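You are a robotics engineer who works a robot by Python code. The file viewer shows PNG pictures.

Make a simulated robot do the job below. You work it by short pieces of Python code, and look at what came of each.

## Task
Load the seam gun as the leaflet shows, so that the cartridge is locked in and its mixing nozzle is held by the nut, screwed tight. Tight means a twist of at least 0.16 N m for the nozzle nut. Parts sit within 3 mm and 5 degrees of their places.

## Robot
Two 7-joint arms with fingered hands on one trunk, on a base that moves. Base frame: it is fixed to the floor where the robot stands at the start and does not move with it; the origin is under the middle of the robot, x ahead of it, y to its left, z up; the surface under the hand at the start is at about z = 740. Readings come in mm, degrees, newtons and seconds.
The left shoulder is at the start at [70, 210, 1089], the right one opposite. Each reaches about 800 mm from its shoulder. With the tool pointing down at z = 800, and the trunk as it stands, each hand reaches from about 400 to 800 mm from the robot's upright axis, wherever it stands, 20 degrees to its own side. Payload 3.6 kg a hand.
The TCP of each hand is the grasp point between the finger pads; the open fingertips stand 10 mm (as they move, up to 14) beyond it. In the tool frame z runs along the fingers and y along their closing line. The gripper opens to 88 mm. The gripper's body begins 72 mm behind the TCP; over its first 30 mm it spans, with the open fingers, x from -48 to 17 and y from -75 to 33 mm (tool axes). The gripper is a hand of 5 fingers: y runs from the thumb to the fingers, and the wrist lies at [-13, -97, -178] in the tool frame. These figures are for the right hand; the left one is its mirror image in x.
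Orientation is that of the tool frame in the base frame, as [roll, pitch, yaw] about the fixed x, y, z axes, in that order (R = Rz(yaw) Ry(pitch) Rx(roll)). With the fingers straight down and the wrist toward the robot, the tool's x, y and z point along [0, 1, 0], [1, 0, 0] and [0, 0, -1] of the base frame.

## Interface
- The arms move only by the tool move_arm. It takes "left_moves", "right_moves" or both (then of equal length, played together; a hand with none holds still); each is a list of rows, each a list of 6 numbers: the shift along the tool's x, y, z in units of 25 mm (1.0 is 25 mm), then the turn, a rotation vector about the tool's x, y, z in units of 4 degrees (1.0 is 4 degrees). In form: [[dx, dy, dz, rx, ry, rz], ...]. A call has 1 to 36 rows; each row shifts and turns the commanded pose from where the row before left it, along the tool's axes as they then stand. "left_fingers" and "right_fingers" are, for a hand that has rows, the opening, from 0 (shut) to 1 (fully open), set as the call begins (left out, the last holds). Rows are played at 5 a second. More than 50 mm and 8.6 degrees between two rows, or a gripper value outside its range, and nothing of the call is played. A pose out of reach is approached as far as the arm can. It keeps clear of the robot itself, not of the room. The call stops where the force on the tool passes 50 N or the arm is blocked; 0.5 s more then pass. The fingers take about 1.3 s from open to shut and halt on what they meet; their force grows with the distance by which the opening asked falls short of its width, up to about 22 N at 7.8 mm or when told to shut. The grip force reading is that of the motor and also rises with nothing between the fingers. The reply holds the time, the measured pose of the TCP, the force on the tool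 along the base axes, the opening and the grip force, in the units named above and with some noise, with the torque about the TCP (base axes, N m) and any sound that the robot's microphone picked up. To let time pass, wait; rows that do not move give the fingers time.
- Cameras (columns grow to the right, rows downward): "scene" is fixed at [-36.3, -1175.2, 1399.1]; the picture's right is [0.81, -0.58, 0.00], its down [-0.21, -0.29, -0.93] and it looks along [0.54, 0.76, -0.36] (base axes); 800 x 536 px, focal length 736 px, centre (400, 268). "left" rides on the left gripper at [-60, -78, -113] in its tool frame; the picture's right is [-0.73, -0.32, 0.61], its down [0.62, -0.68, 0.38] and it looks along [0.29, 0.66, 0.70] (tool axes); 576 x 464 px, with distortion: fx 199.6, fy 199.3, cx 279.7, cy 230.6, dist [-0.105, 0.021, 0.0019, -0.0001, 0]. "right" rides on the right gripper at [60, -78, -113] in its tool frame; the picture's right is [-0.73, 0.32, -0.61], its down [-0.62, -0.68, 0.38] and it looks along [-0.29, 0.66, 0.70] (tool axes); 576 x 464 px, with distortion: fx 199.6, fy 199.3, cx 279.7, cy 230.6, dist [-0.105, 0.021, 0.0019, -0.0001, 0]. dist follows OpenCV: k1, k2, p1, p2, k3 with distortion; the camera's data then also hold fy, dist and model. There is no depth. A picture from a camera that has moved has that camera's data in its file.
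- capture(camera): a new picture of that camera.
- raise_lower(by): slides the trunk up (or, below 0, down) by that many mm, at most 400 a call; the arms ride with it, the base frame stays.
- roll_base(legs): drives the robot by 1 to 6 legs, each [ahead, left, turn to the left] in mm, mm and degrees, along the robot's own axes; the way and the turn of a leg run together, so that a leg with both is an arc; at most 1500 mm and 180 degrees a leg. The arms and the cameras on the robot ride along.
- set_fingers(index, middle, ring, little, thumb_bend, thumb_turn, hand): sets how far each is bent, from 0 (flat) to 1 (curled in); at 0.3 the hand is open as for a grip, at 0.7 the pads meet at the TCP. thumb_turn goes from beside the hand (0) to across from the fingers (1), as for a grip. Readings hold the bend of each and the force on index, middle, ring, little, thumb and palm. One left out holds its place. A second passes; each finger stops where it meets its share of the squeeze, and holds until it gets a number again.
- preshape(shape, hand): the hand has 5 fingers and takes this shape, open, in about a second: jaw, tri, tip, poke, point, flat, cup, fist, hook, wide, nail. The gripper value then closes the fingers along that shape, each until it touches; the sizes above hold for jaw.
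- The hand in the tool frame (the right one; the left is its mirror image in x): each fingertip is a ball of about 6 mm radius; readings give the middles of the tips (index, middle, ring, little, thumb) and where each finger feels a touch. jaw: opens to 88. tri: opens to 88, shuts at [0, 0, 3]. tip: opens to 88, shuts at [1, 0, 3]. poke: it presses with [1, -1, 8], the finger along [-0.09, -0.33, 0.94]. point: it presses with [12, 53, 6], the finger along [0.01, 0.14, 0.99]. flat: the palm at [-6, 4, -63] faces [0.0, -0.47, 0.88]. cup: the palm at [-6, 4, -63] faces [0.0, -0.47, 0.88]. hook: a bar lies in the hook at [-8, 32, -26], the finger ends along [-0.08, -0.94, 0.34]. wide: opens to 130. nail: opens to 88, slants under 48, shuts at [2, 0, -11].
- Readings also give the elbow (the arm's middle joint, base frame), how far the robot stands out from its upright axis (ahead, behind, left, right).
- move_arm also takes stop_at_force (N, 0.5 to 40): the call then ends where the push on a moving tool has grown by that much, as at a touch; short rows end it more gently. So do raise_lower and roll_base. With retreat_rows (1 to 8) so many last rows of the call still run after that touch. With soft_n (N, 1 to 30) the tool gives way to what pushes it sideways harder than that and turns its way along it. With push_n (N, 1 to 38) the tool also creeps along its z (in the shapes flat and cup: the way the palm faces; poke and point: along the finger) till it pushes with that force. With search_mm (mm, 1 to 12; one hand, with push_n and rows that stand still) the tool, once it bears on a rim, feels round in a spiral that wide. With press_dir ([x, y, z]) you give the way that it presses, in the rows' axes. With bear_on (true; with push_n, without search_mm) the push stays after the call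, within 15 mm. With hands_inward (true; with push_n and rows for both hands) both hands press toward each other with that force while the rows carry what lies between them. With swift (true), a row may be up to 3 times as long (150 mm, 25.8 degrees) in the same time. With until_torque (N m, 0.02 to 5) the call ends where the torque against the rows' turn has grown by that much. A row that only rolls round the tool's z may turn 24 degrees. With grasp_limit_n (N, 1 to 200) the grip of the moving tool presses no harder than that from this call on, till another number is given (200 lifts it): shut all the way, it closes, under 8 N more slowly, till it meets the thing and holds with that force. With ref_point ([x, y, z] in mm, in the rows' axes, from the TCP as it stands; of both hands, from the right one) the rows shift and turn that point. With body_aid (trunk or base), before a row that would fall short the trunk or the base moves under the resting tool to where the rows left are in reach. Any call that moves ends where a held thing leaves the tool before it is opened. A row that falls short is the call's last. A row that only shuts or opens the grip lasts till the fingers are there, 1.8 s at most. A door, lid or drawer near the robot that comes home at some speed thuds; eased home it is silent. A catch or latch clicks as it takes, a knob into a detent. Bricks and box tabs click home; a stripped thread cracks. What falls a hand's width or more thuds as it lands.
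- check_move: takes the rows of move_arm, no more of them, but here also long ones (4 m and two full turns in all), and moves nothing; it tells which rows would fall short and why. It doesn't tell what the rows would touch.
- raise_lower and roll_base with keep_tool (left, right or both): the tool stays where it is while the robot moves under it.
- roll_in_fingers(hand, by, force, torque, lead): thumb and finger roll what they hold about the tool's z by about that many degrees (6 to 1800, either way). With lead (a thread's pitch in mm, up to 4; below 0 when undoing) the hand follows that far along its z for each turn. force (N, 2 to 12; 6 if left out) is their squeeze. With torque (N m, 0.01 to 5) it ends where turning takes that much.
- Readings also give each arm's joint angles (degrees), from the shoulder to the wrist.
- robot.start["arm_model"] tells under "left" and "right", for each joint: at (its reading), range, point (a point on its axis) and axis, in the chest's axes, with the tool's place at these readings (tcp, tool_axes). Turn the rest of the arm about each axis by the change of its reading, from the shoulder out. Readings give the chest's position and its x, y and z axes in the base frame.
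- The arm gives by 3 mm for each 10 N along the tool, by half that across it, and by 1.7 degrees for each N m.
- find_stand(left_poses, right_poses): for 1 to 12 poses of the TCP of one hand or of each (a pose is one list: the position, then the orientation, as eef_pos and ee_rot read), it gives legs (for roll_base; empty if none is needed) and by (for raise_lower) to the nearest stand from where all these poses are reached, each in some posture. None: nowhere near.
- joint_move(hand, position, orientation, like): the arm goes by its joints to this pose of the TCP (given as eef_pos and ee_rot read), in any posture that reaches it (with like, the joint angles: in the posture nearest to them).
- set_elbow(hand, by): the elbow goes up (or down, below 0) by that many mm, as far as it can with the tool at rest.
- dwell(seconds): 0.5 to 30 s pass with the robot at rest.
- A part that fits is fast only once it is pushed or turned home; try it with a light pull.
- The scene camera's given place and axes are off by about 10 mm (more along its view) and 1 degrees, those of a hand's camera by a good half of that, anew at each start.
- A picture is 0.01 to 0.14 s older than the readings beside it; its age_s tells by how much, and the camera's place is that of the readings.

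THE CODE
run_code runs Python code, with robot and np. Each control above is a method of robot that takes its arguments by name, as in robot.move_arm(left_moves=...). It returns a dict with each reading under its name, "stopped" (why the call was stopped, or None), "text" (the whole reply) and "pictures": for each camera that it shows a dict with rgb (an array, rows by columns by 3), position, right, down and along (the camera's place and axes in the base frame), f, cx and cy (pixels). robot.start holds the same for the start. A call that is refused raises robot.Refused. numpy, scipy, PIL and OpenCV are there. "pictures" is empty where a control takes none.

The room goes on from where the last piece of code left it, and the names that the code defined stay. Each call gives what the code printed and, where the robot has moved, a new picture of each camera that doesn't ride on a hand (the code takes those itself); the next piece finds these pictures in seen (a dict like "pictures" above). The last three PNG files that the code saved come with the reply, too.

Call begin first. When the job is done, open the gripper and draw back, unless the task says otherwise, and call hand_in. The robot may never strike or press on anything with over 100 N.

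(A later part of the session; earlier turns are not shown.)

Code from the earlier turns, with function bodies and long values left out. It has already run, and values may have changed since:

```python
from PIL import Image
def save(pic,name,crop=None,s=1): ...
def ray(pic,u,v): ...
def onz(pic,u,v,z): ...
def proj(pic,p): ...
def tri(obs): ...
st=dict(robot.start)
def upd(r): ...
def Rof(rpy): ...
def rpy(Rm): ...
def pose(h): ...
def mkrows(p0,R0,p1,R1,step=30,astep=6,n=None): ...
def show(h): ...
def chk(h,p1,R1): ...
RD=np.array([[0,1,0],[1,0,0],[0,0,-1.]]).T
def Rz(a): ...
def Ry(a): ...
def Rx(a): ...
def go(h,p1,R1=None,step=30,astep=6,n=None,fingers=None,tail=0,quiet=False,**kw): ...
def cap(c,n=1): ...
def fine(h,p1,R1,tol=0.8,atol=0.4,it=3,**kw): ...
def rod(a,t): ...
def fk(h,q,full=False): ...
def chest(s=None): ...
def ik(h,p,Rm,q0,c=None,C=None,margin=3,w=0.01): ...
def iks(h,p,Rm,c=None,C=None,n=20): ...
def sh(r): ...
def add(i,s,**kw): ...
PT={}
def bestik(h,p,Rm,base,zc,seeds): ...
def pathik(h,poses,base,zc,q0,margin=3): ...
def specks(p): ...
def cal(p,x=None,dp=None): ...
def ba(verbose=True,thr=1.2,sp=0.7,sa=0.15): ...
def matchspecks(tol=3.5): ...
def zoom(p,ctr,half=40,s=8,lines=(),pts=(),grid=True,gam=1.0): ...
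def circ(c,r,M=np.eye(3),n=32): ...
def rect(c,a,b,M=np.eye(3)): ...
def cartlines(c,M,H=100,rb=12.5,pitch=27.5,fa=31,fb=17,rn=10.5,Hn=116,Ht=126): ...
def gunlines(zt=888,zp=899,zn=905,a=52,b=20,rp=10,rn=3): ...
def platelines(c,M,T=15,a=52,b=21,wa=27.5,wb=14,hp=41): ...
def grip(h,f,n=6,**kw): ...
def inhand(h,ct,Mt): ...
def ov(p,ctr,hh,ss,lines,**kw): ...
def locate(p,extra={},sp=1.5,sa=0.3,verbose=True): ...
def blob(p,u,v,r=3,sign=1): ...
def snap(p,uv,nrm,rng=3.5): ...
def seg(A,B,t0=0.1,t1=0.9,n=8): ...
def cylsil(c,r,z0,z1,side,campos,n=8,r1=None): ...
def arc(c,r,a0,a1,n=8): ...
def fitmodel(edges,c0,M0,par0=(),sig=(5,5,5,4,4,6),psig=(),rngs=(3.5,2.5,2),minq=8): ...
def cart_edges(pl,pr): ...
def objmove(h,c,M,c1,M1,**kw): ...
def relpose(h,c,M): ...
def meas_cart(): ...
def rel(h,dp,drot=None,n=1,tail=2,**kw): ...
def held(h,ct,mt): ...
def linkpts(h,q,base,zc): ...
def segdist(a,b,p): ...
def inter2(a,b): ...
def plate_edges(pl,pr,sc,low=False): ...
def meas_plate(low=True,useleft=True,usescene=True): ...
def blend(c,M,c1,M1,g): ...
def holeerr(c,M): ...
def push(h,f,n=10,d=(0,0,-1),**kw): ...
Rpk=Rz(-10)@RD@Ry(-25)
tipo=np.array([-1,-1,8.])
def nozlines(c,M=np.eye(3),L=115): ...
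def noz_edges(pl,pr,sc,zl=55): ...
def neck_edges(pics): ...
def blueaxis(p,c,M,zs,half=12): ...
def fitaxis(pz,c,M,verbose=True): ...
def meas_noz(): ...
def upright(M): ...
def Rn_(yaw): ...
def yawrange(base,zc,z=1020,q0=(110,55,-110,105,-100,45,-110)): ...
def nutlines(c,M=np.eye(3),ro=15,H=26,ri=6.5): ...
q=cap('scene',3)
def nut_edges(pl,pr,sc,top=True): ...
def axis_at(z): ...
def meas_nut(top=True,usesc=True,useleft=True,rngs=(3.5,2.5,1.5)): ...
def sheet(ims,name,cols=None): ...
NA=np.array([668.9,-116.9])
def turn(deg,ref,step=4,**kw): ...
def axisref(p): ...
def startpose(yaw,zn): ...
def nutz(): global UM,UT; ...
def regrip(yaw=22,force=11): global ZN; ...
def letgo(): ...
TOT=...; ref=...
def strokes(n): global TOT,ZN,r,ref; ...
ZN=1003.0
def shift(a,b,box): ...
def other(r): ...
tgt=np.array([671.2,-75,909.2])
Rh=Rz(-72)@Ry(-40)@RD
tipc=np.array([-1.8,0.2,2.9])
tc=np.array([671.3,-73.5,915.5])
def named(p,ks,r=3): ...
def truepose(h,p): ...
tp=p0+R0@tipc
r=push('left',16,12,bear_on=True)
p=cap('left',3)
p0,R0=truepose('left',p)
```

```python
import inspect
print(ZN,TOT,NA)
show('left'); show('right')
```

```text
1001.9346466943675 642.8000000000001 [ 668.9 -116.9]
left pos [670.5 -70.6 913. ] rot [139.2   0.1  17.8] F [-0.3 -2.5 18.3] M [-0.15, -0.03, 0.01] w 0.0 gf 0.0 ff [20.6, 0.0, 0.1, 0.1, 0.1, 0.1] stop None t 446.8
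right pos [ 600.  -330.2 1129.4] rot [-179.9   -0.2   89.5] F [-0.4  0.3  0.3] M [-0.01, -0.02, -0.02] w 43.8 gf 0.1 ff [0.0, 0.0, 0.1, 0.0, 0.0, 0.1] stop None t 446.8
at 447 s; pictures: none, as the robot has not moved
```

```python
p1,R1=startpose(-5,ZN)
print(p1, p1+Rz(-5)@np.array([0,-70,15.]))
ps=[cap('left',2),cap('right',2),cap('scene',2)]
sheet([Image.fromarray(ps[0]['rgb']),Image.fromarray(ps[1]['rgb']),Image.fromarray(ps[2]['rgb'])],'a.png')
print(st['right_joints'] if 'right_joints' in st else [k for k in st])
```

```text
[ 669.8 -118.3 1021.4] [ 663.7 -188.  1036.4]
['stopped', 'text', 'time_s', 'left_eef_pos', 'left_ee_rot', 'left_wrist_force', 'left_moment', 'left_width', 'left_gripper_force', 'left_shape', 'left_bend', 'left_finger forces', 'left_fingertips', 'left_joint angles', 'left_elbow', 'right_eef_pos', 'right_ee_rot', 'right_wrist_force', 'right_moment', 'right_width', 'right_gripper_force', 'right_shape', 'right_bend', 'right_finger forces', 'right_fingertips', 'right_joint angles', 'right_elbow', 'trunk travel left (down, up)', 'robot x, y, heading', 'stands out', 'chest position', 'chest axes', 'pictures', 'arm_model', 'right hand out of reach, approached as far as the arm can', "right joints allow a turn about the tool's z of", 'left_mean force', 'right_mean force', "left joints allow a turn about the tool's z of", 'left_touch', 'stopped in row 13 (left hand)', 'right_touch', 'stopped in row 13 (right hand)', 'heard', 'stopped in row 8 (left hand)', 'stopped in row 6 (right hand)', 'stopped in row 5 (right hand)', 'stopped in row 12 (right hand)', 'stopped in row 11 (left hand)', 'left_still pressing with']
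at 447 s; pictures: a.png
```

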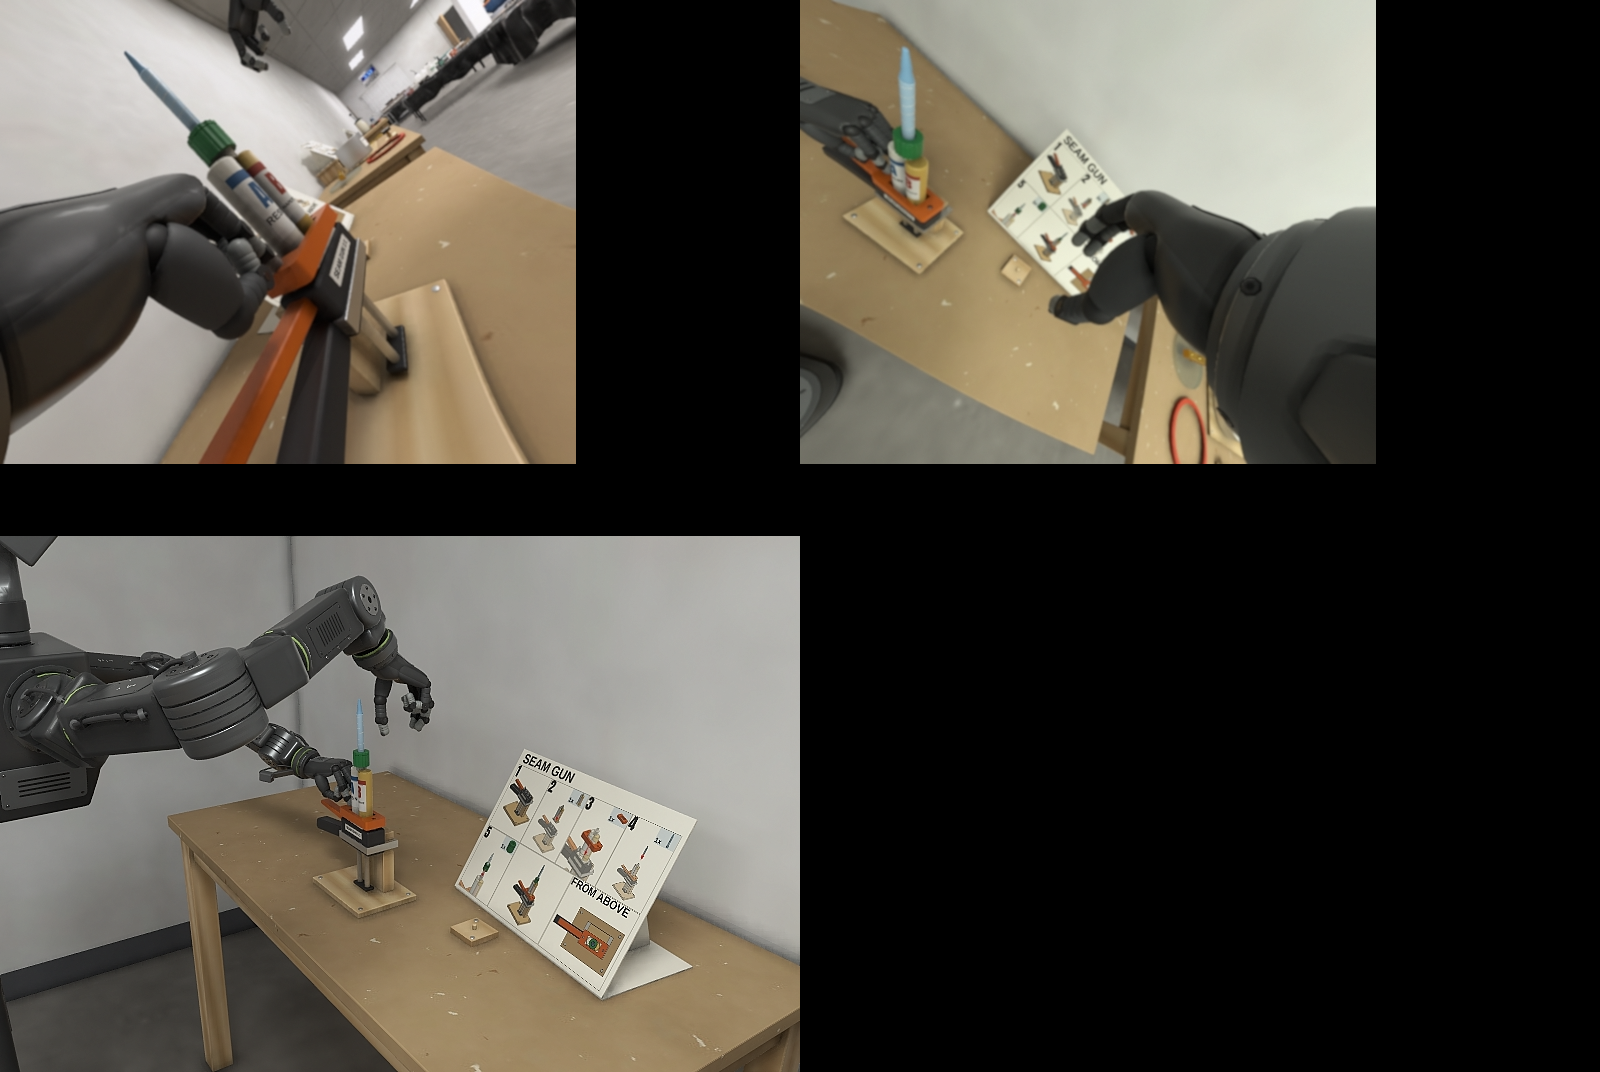

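```python
ZN=1001.5
p1,R1=startpose(-5,ZN)
r=go('right',p1+Rz(-5)@np.array([0,-70,15.]),R1,step=20,astep=5,tail=2,fingers=0.55);other(r)
show('left')
ps=[cap('left',2),cap('right',2),cap('scene',2)]
locate(ps[1],named(ps[1],['A'],3),verbose=False)
print(truepose('right',ps[1])[0], st['right_fingertips'])
sheet([Image.fromarray(ps[0]['rgb']),Image.fromarray(ps[1]['rgb']),zoom(ps[2],(365,240),100,3)],'a.png')
```

```text
right pos [ 663.1 -188.6 1036.4] rot [-179.7  -30.1   85. ] F [ 0.7  0.1 -0.6] M [0.06, -0.04, 0.01] w 47.6 gf 0.0 ff [0.0, 0.1, 0.0, 0.0, 0.1, 0.1] stop None t 450.4
left pos [671.1 -72.3 915. ] rot [139.2   0.1  17.9] F [ 2.3 -3.3 16.9] M [-0.18, 0.02, -0.01] w 0.0 gf 0.0 ff [19.7, 0.1, 0.1, 0.1, 0.0, 0.1] stop None t 450.4
[ 662.5 -187.5 1036.8] [[6.4, 29.6, 3.0], [-7.4, 30.4, 2.9], [-21.3, -6.2, -45.7], [-29.7, -7.3, -51.9], [0.0, -29.8, 1.7]]
at 450 s; pictures: scene, a.png
```

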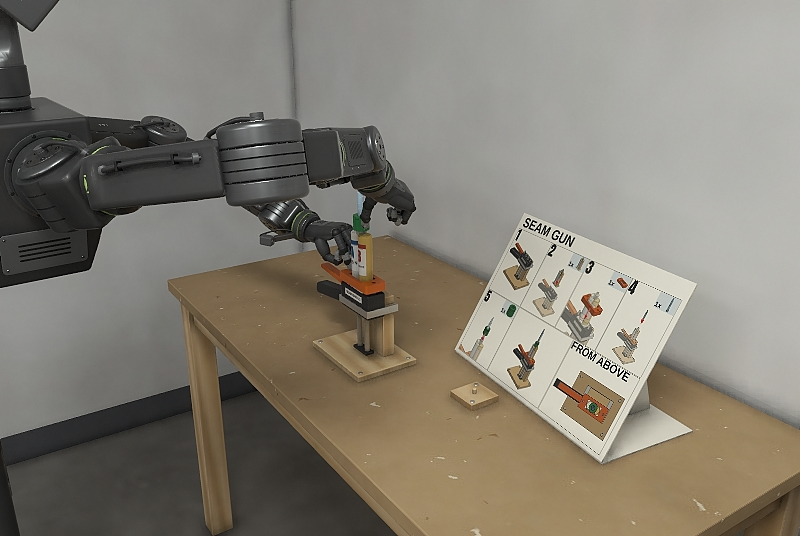

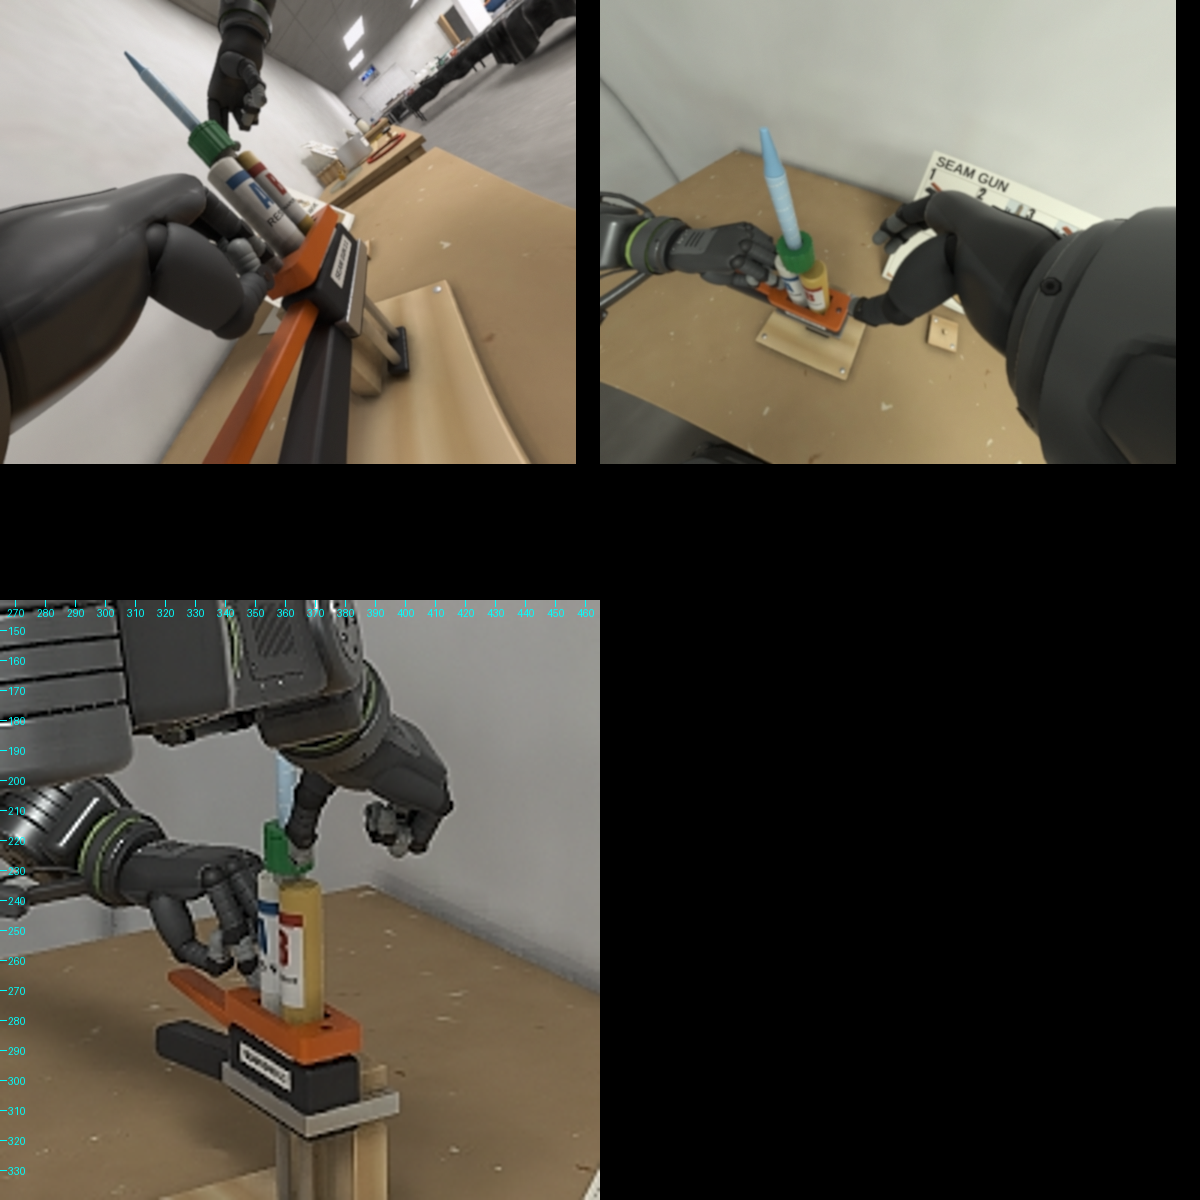

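```python
p1,R1=startpose(-5,ZN)
r=go('right',p1+Rz(-5)@np.array([0,-35,3.]),R1,step=12,tail=0,stop_at_force=4);other(r)
r=go('right',p1,R1,step=8,tail=2,stop_at_force=4);other(r)
c,M,ps=nutz()
print(truepose('right',ps[1])[0],p1)
show('left')
```

```text
right pos [ 669.1 -151.4 1022. ] rot [179.6 -30.   85.3] F [-0.4  0.2 -0.2] M [-0.01, 0.01, 0.0] w 47.6 gf 0.0 ff [0.0, 0.0, 0.0, 0.0, 0.1, 0.1] stop None t 452.4
right pos [ 669.6 -118.3 1021.9] rot [179.9 -29.9  85.3] F [-0.7 -0.7  0.1] M [-0.02, 0.0, 0.03] w 47.6 gf 0.0 ff [0.1, 0.0, 0.0, 0.0, 0.0, 0.0] stop None t 454.3
  nut [669.15, -115.93, 1000.78] lean [ 2.8 -2.5]
[ 669.8 -116.8 1022.6] [ 669.8 -118.3 1021. ]
left pos [671.2 -72.6 915.1] rot [139.2   0.1  17.9] F [ 1.8 -4.3 16.6] M [-0.12, 0.01, 0.02] w 0.0 gf 0.1 ff [18.5, 0.0, 0.0, 0.1, 0.0, 0.0] stop None t 454.3
at 454 s; pictures: scene, a.png
```

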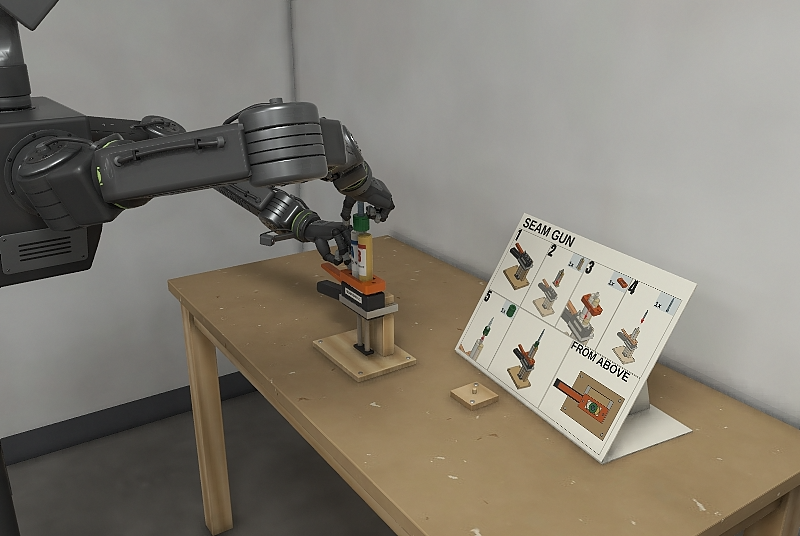

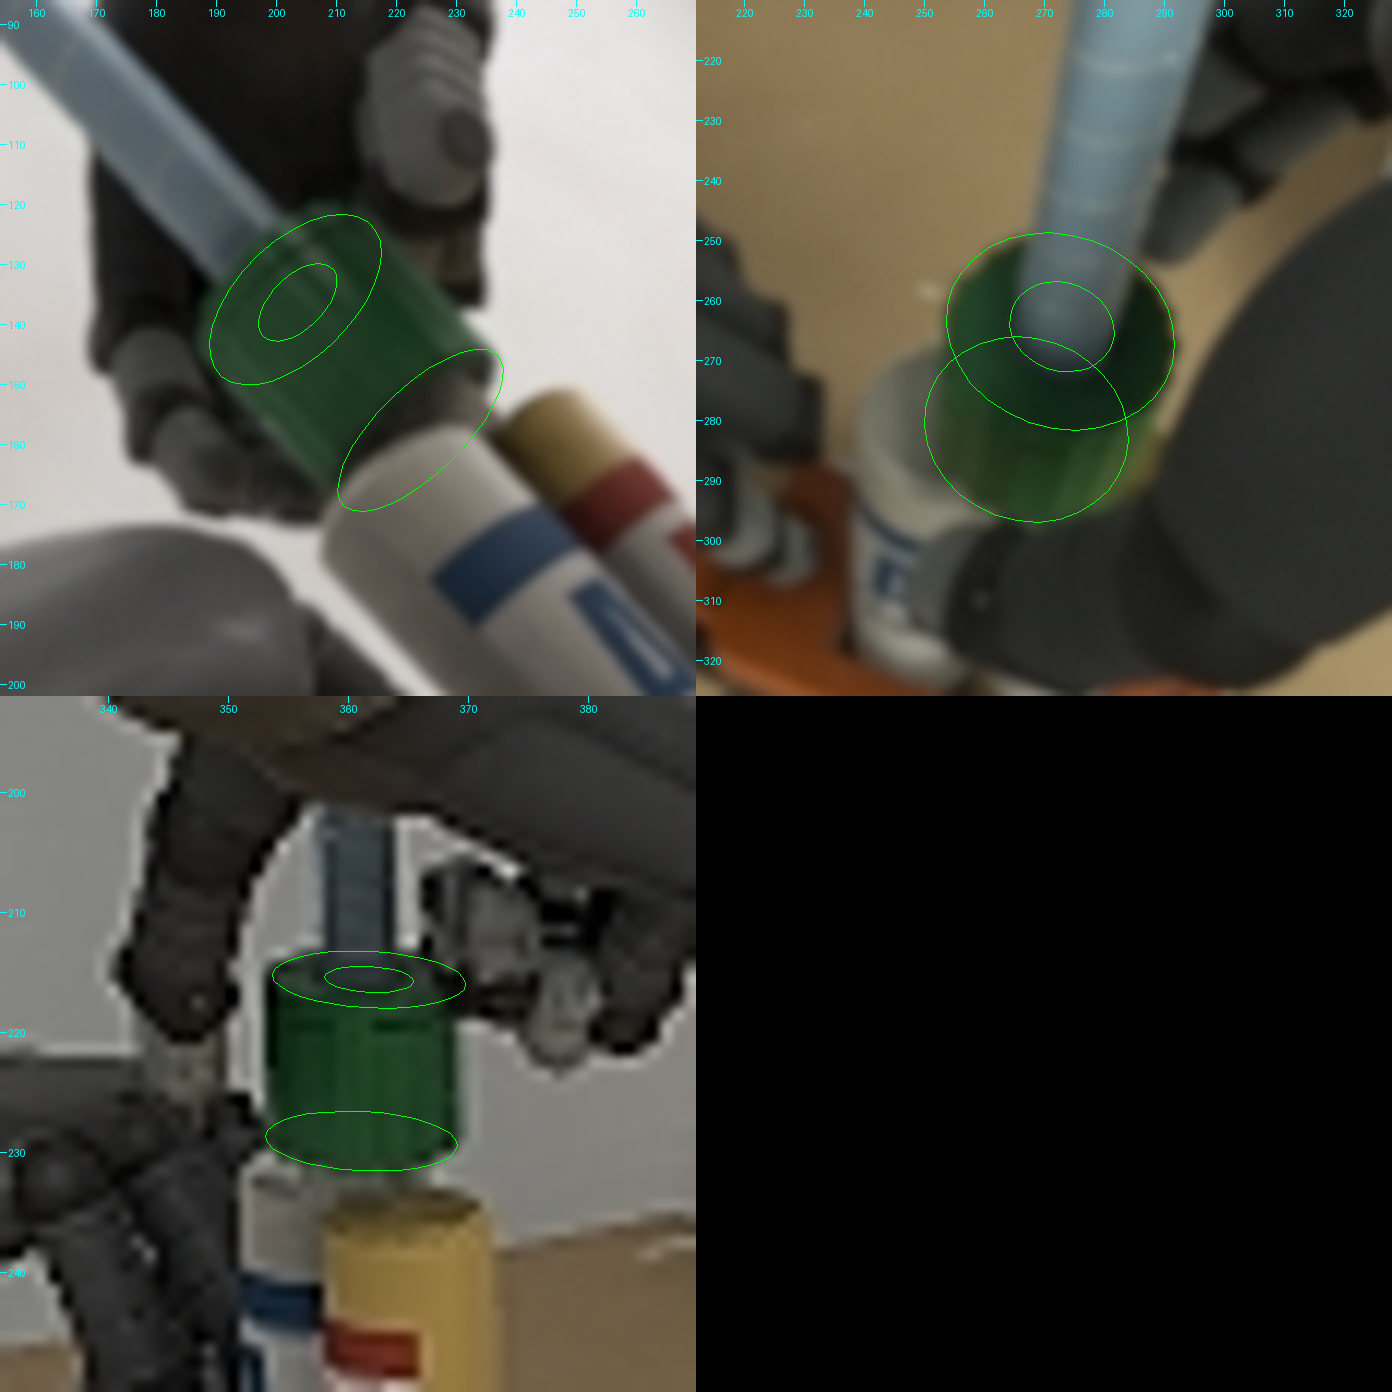

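```python
def strokes(n,step=3,ut=0.1,force=11):
    global ZN,TOT,ref,r
    for k in range(n):
        ref=regrip(23,force)
        y0=st['right_ee_rot'][2]
        r=turn(-76,ref,step=step,push_n=2.5,until_torque=ut);TOT+=y0-st['right_ee_rot'][2];print('total',round(TOT),'left F',st['left_wrist_force'],st['left_finger forces'][0])
        if r['stopped'] or 'heard' in r['text'] or abs(st['right_moment'][2])>0.09: print('HALT');break
        letgo();ZN-=0.45
strokes(1)
```

```text
nut [669.27, -116.37, 1000.62] lean [ 4.2 -2. ]
  err [ 1.5  0.4 -1.2] grip [5.3, 4.6, 0.1, 0.1, 10.3, 0.0] [[7.3, 13.8, 2.6], [-5.7, 12.6, 2.5], None, None, [1.3, -14.3, 2.5]] [-0.07, -0.14, 0.11]
right pos [ 667.3 -117.7 1018. ] rot [-179.8  -30.1   36.6] F [0.  0.1 1.9] M [-0.02, -0.04, 0.04] w 23.6 gf 7.6 ff [4.6, 5.7, 0.0, 0.0, 9.1, 0.0] stop None t 464.8
total 719 left F [3.8, -5.7, 15.8] 17.4
at 467 s; pictures: scene, a.png
```

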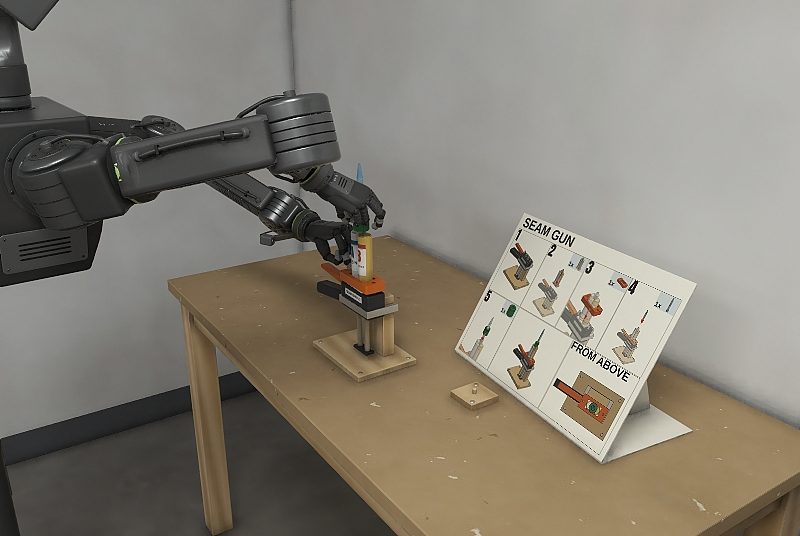

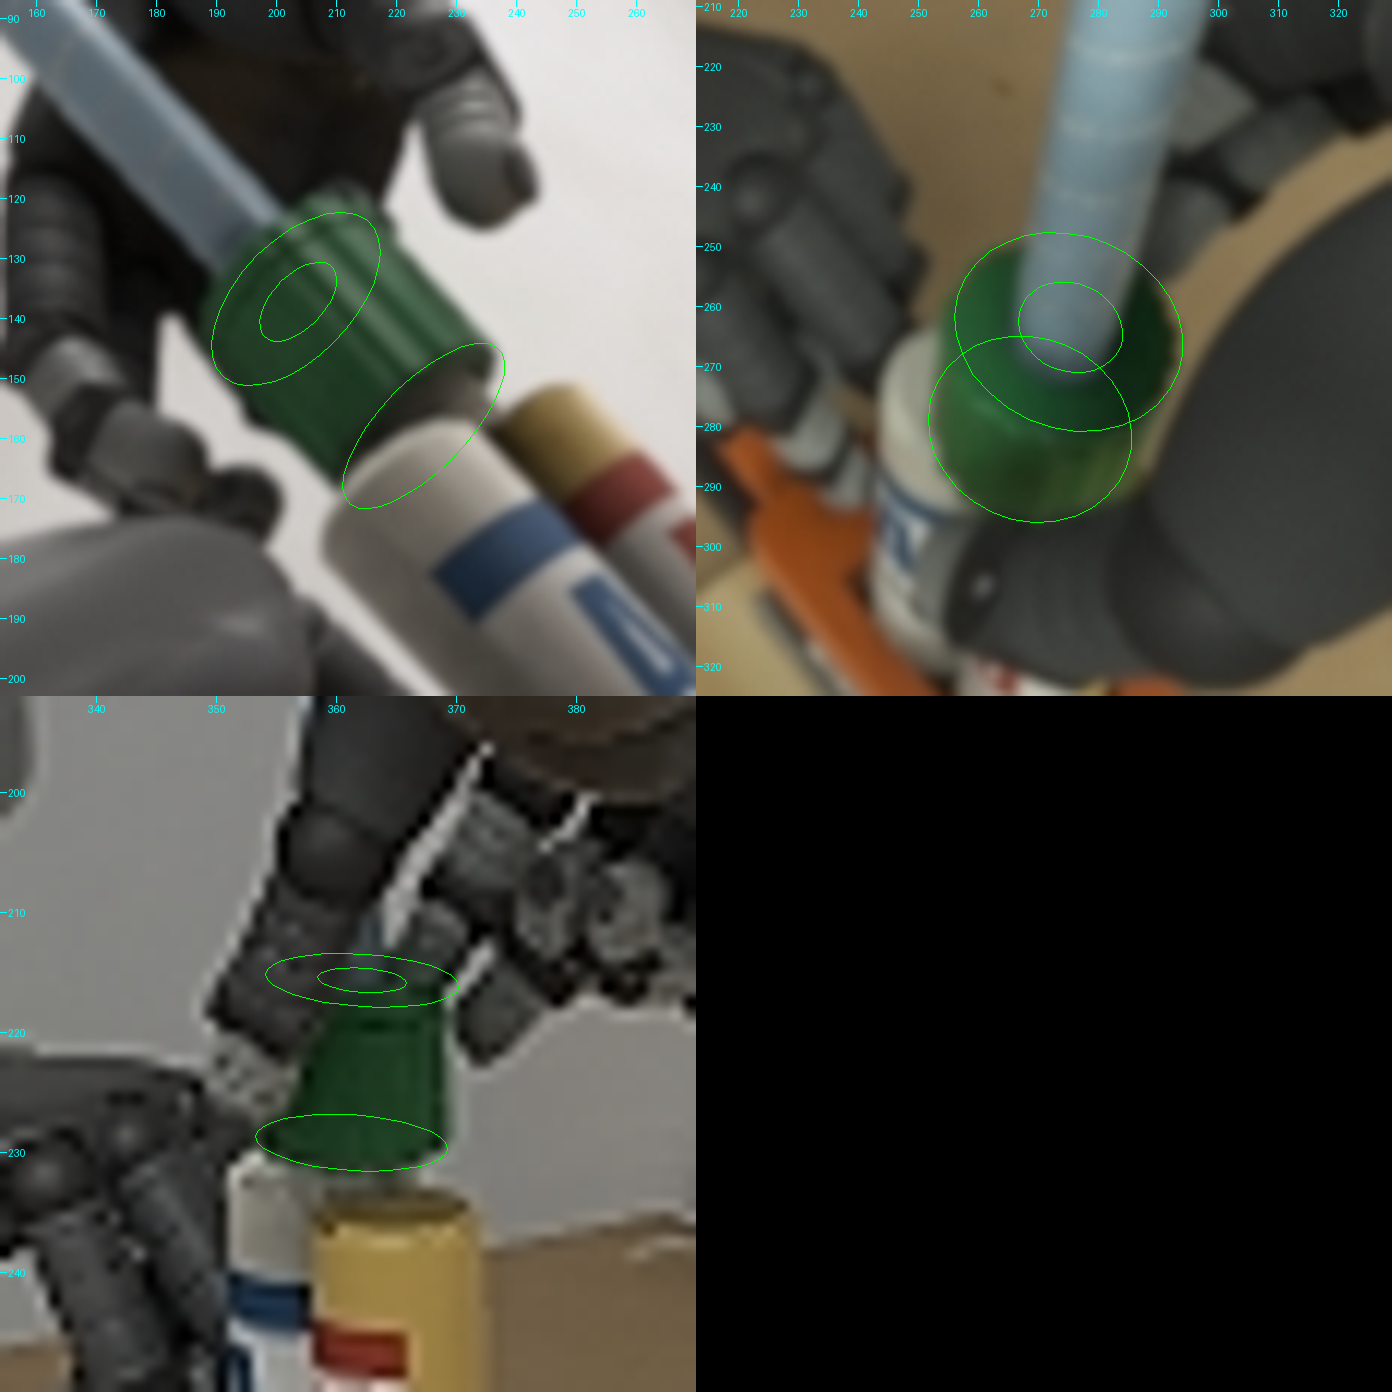

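```python
strokes(3)
```

```text
nut [669.04, -116.1, 1000.35] lean [ 4.2 -1.4]
  err [-1.9  0.3 -0.5] grip [3.7, 4.4, 0.0, 0.1, 7.7, 0.0] [[5.8, 13.0, 2.1], [-5.7, 13.4, 3.6], None, None, [-0.4, -15.8, 3.9]] [0.1, 0.09, 0.16]
right pos [ 667.7 -117.9 1017.2] rot [179.9 -30.   37. ] F [ 0.6 -0.5  3.1] M [-0.03, 0.0, 0.04] w 22.6 gf 11.2 ff [6.3, 7.0, 0.0, 0.0, 11.3, 0.0] stop None t 478.9
total 795 left F [1.4, -4.2, 14.9] 16.9
  nut [669.17, -116.39, 999.94] lean [ 4.4 -0.4]
  err [-0.9 -0.3 -1.3] grip [2.8, 4.3, 0.1, 0.0, 6.8, 0.0] [[6.2, 13.1, 3.4], [-7.0, 13.2, 4.1], None, None, [-0.2, -15.2, 1.7]] [-0.02, 0.11, 0.24]
right pos [ 667.5 -117.5 1018.2] rot [179.8 -30.2  37.3] F [1.8 2.6 3.2] M [0.0, -0.02, 0.01] w 21.5 gf 11.4 ff [4.7, 5.7, 0.0, 0.0, 10.3, 0.1] stop None t 493.3
total 870 left F [1.1, -6.0, 16.4] 17.5
  nut [669.13, -116.17, 999.73] lean [ 2.5 -2.1]
  err [ 1.8 -0.   0.2] grip [4.3, 5.6, 0.0, 0.0, 9.4, 0.1] [[5.7, 13.0, 1.7], [-5.7, 13.7, 4.4], None, None, [1.3, -16.7, 3.4]] [-0.1, -0.04, 0.06]
right pos [ 668.9 -119.4 1018.3] rot [-179.4  -30.1   36.8] F [1.5 1.2 1.2] M [-0.03, 0.04, 0.01] w 21.6 gf 11.2 ff [6.0, 5.6, 0.0, 0.0, 11.7, 0.0] stop None t 507.9
total 946 left F [1.4, -5.0, 16.5] 17.5
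at 510 s; pictures: scene, a.png
```

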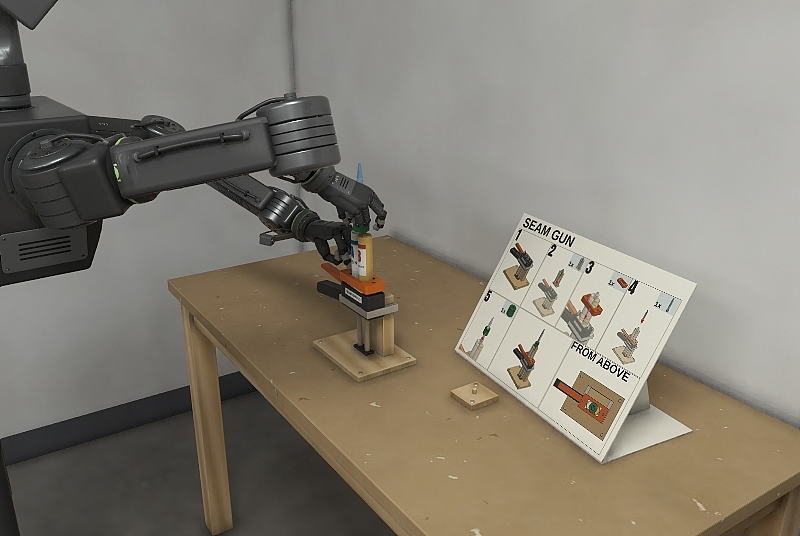

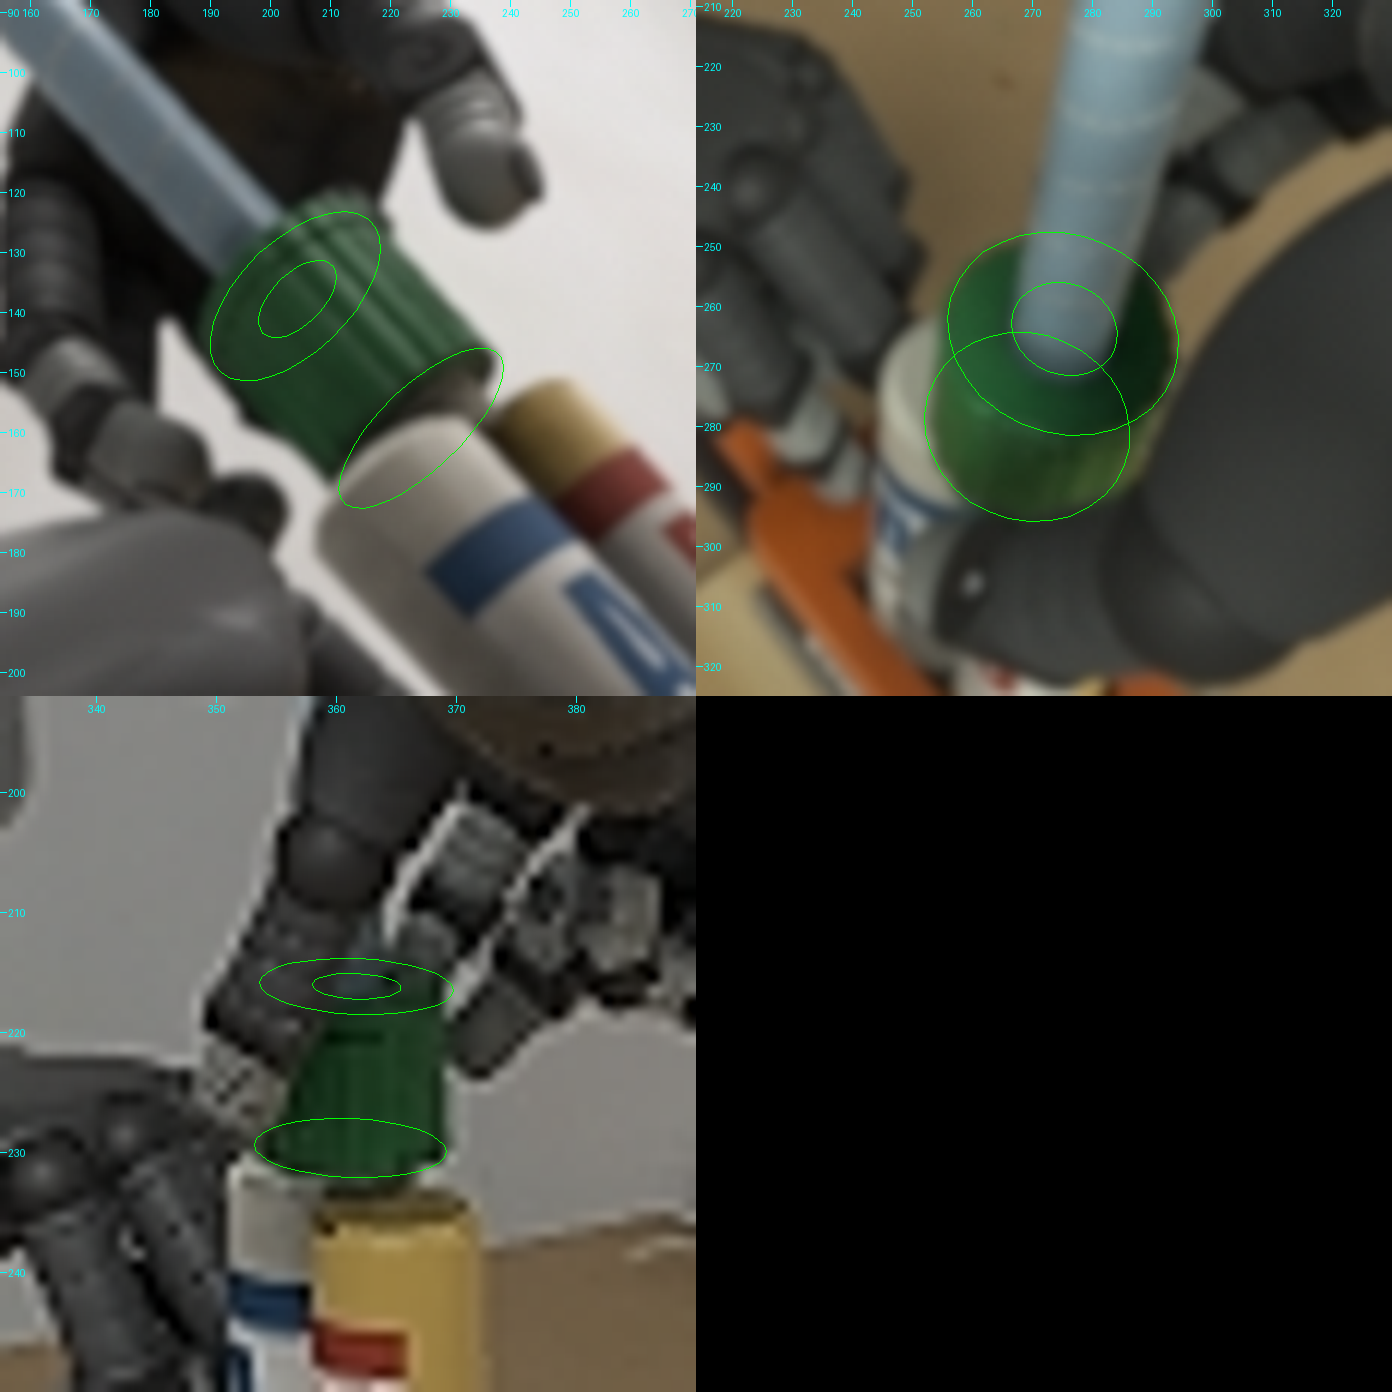

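```python
strokes(3)
```

```text
nut [669.34, -116.15, 999.7] lean [ 1.8 -1.2]
  err [-1.6 -0.   0.6] grip [4.1, 6.4, 0.0, 0.1, 9.9, 0.0] [[6.6, 12.1, 2.3], [-5.8, 13.8, 3.9], None, None, [0.2, -16.5, 1.9]] [0.19, 0.14, 0.12]
right pos [ 667.3 -118.4 1019.4] rot [179.7 -30.3  37.2] F [2.9 2.9 1.9] M [0.03, 0.02, 0.02] w 19.9 gf 10.7 ff [6.1, 7.0, 0.1, 0.1, 12.3, 0.0] stop None t 522.2
total 1022 left F [1.2, -4.1, 15.6] 17.1
  nut [669.41, -115.55, 999.23] lean [ 1.3 -4.4]
  err [0.5 0.1 1.1] grip [5.5, 5.4, 0.0, 0.0, 10.7, 0.0] [[7.3, 13.7, 3.0], [-6.1, 13.9, 4.2], None, None, [0.4, -13.5, 3.1]] [0.09, 0.0, 0.09]
right pos [ 667.  -118.8 1016.8] rot [-179.7  -30.2   36.7] F [-0.1  1.   2.9] M [0.02, 0.0, 0.01] w 23.1 gf 11.2 ff [6.4, 5.0, 0.0, 0.0, 11.7, 0.1] stop None t 536.7
total 1098 left F [1.4, -2.4, 15.4] 16.3
  nut [669.52, -115.79, 998.84] lean [-0.1 -4. ]
  err [-1.5  0.6 -2.2] grip [5.8, 5.5, 0.0, 0.0, 9.9, 0.1] [[6.1, 13.0, 2.9], [-6.6, 12.8, 2.8], None, None, [-0.5, -15.1, 2.0]] [0.4, 0.36, -0.01]
right pos [ 668.5 -118.3 1014.5] rot [-179.7  -30.3   37.3] F [ 1.3 -0.2  1.6] M [-0.03, 0.0, 0.03] w 21.7 gf 10.8 ff [5.5, 6.3, 0.1, 0.0, 10.1, 0.0] stop None t 551.2
total 1173 left F [0.7, -3.9, 15.7] 17.2
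at 553 s; pictures: scene, a.png
```

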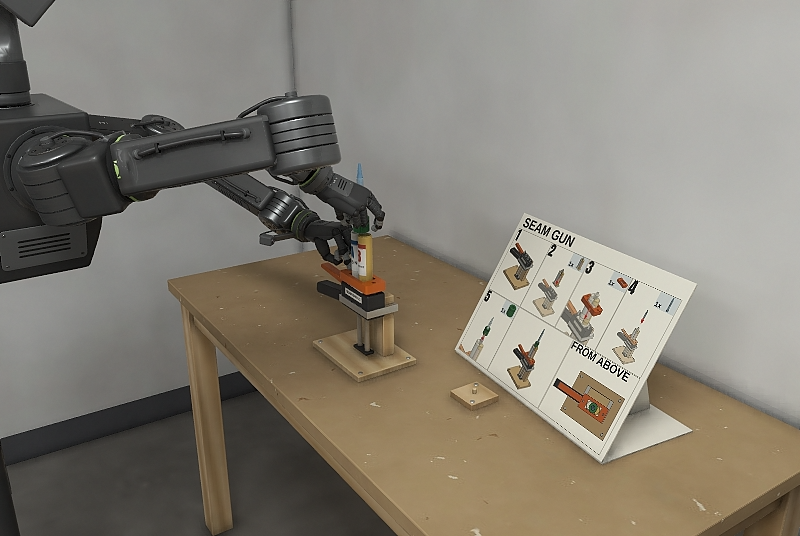

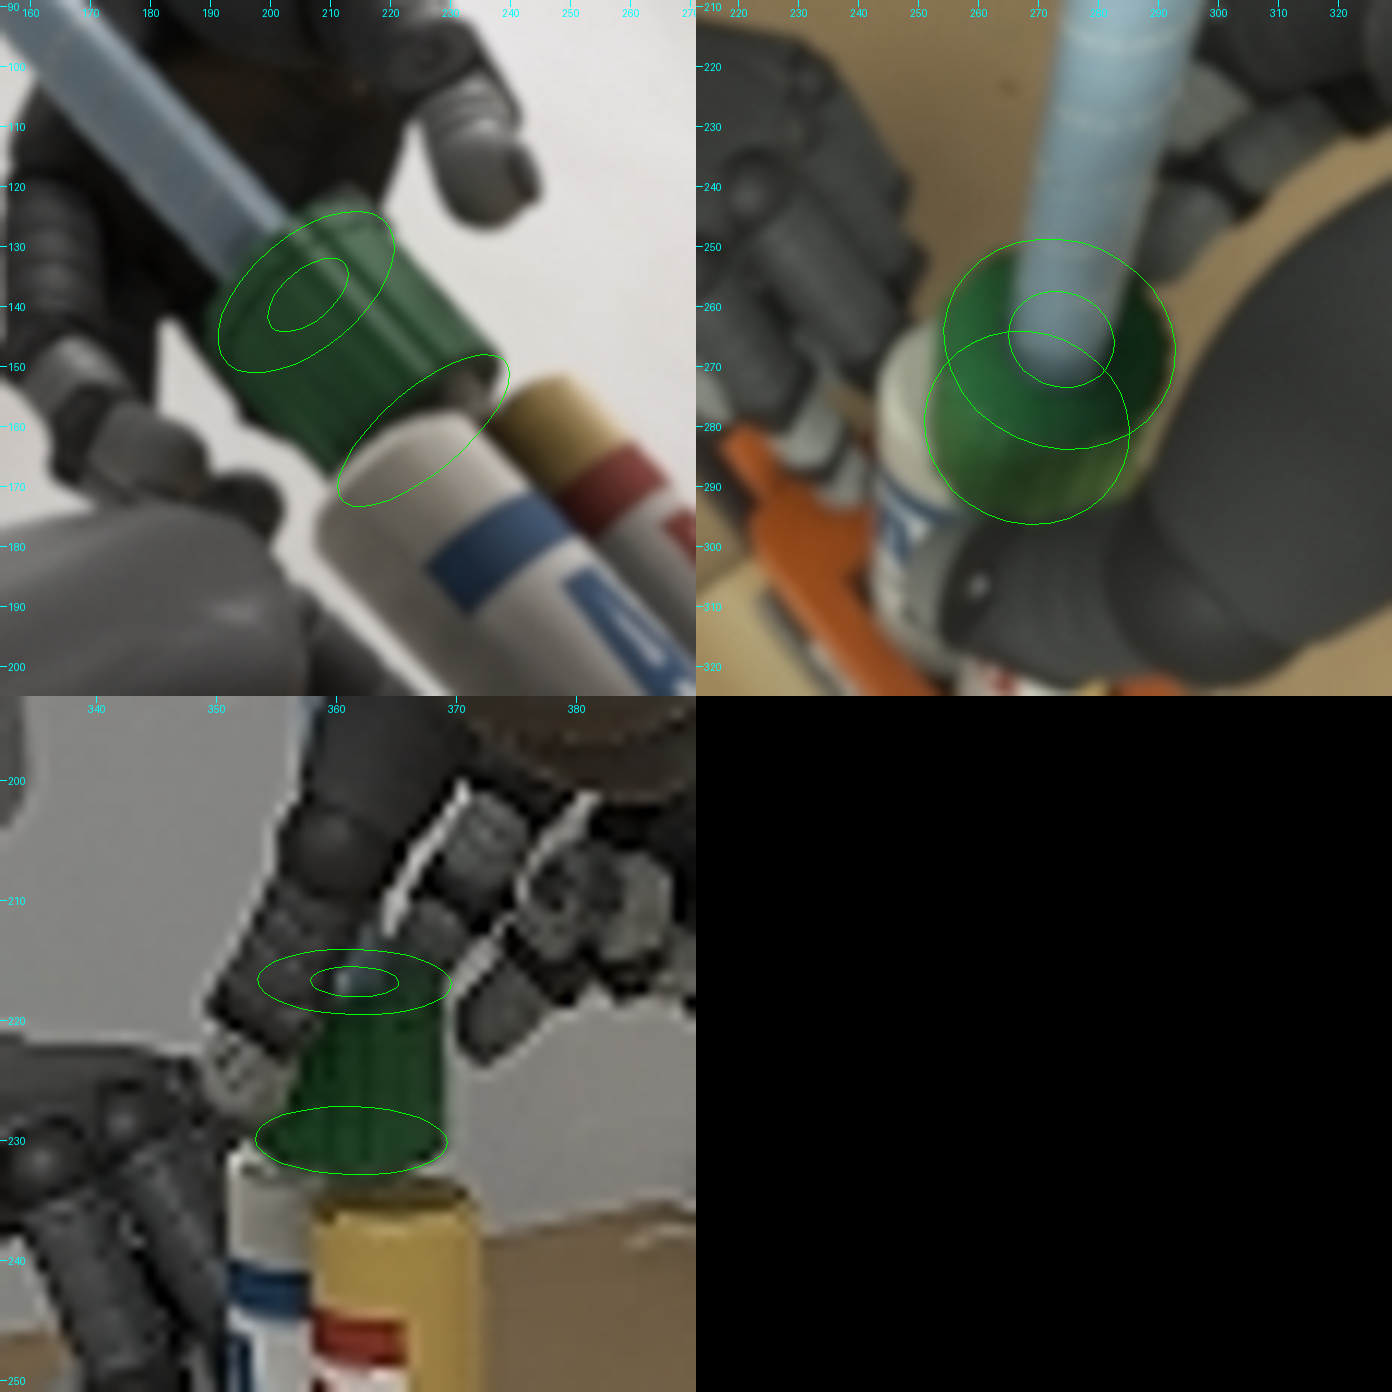

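```python
print(st['chest position']);show('left')
strokes(3)
print(st['chest position'])
```

```text
[102.7, 27.2, 1175.9]
left pos [670.4 -71.5 915. ] rot [139.2   0.2  17.8] F [ 2.7 -3.2 16.3] M [-0.11, -0.01, 0.02] w 0.0 gf 0.2 ff [17.0, 0.1, 0.0, 0.1, 0.1, 0.0] stop None t 553.0
  nut [669.31, -116.62, 998.53] lean [ 2.3 -0.8]
  err [-1.6 -0.2  1.7] grip [6.7, 4.0, 0.0, 0.0, 10.1, 0.0] [[6.8, 12.0, 2.6], [-5.7, 11.7, 3.6], None, None, [0.1, -16.0, 3.1]] [0.34, 0.38, 0.05]
right pos [ 668.1 -119.6 1016. ] rot [179.8 -30.   37.1] F [0.1 1.2 2.5] M [0.01, -0.02, 0.04] w 21.9 gf 10.9 ff [7.6, 4.2, 0.0, 0.0, 11.4, 0.1] stop None t 565.1
total 1249 left F [3.6, -5.5, 16.2] 18.8
  nut [669.52, -116.48, 998.38] lean [ 1.3 -1.7]
  err [-0.8 -0.2  0.8] grip [4.6, 5.8, 0.0, 0.0, 9.9, 0.1] [[5.5, 13.2, 2.2], [-6.4, 13.0, 2.5], None, None, [0.2, -14.8, 1.4]] [-0.05, 0.03, 0.08]
right pos [ 667.9 -119.5 1016.4] rot [-180.   -29.9   36.9] F [0.9 0.8 3.7] M [-0.02, -0.01, 0.0] w 22.3 gf 11.1 ff [5.3, 5.2, 0.0, 0.0, 9.9, 0.0] stop None t 579.0
total 1325 left F [1.2, -3.4, 15.8] 17.9
  nut [669.45, -115.26, 997.82] lean [ 0.9 -4.6]
  err [-1.5 -1.2 -0.5] grip [5.2, 4.5, 0.0, 0.1, 9.7, 0.1] [[6.6, 12.2, 2.6], [-6.1, 12.0, 4.7], None, None, [1.2, -16.6, 2.3]] [-0.08, -0.1, -0.03]
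right pos [ 667.6 -118.8 1016.1] rot [-179.8  -29.9   36.6] F [ 0.  -1.   1.7] M [-0.07, -0.04, 0.03] w 23.0 gf 11.2 ff [6.6, 4.8, 0.0, 0.0, 10.2, 0.1] stop None t 593.0
total 1401 left F [-0.2, -3.4, 15.1] 16.9
[103.0, 25.0, 1176.0]
at 595 s; pictures: scene, a.png
```

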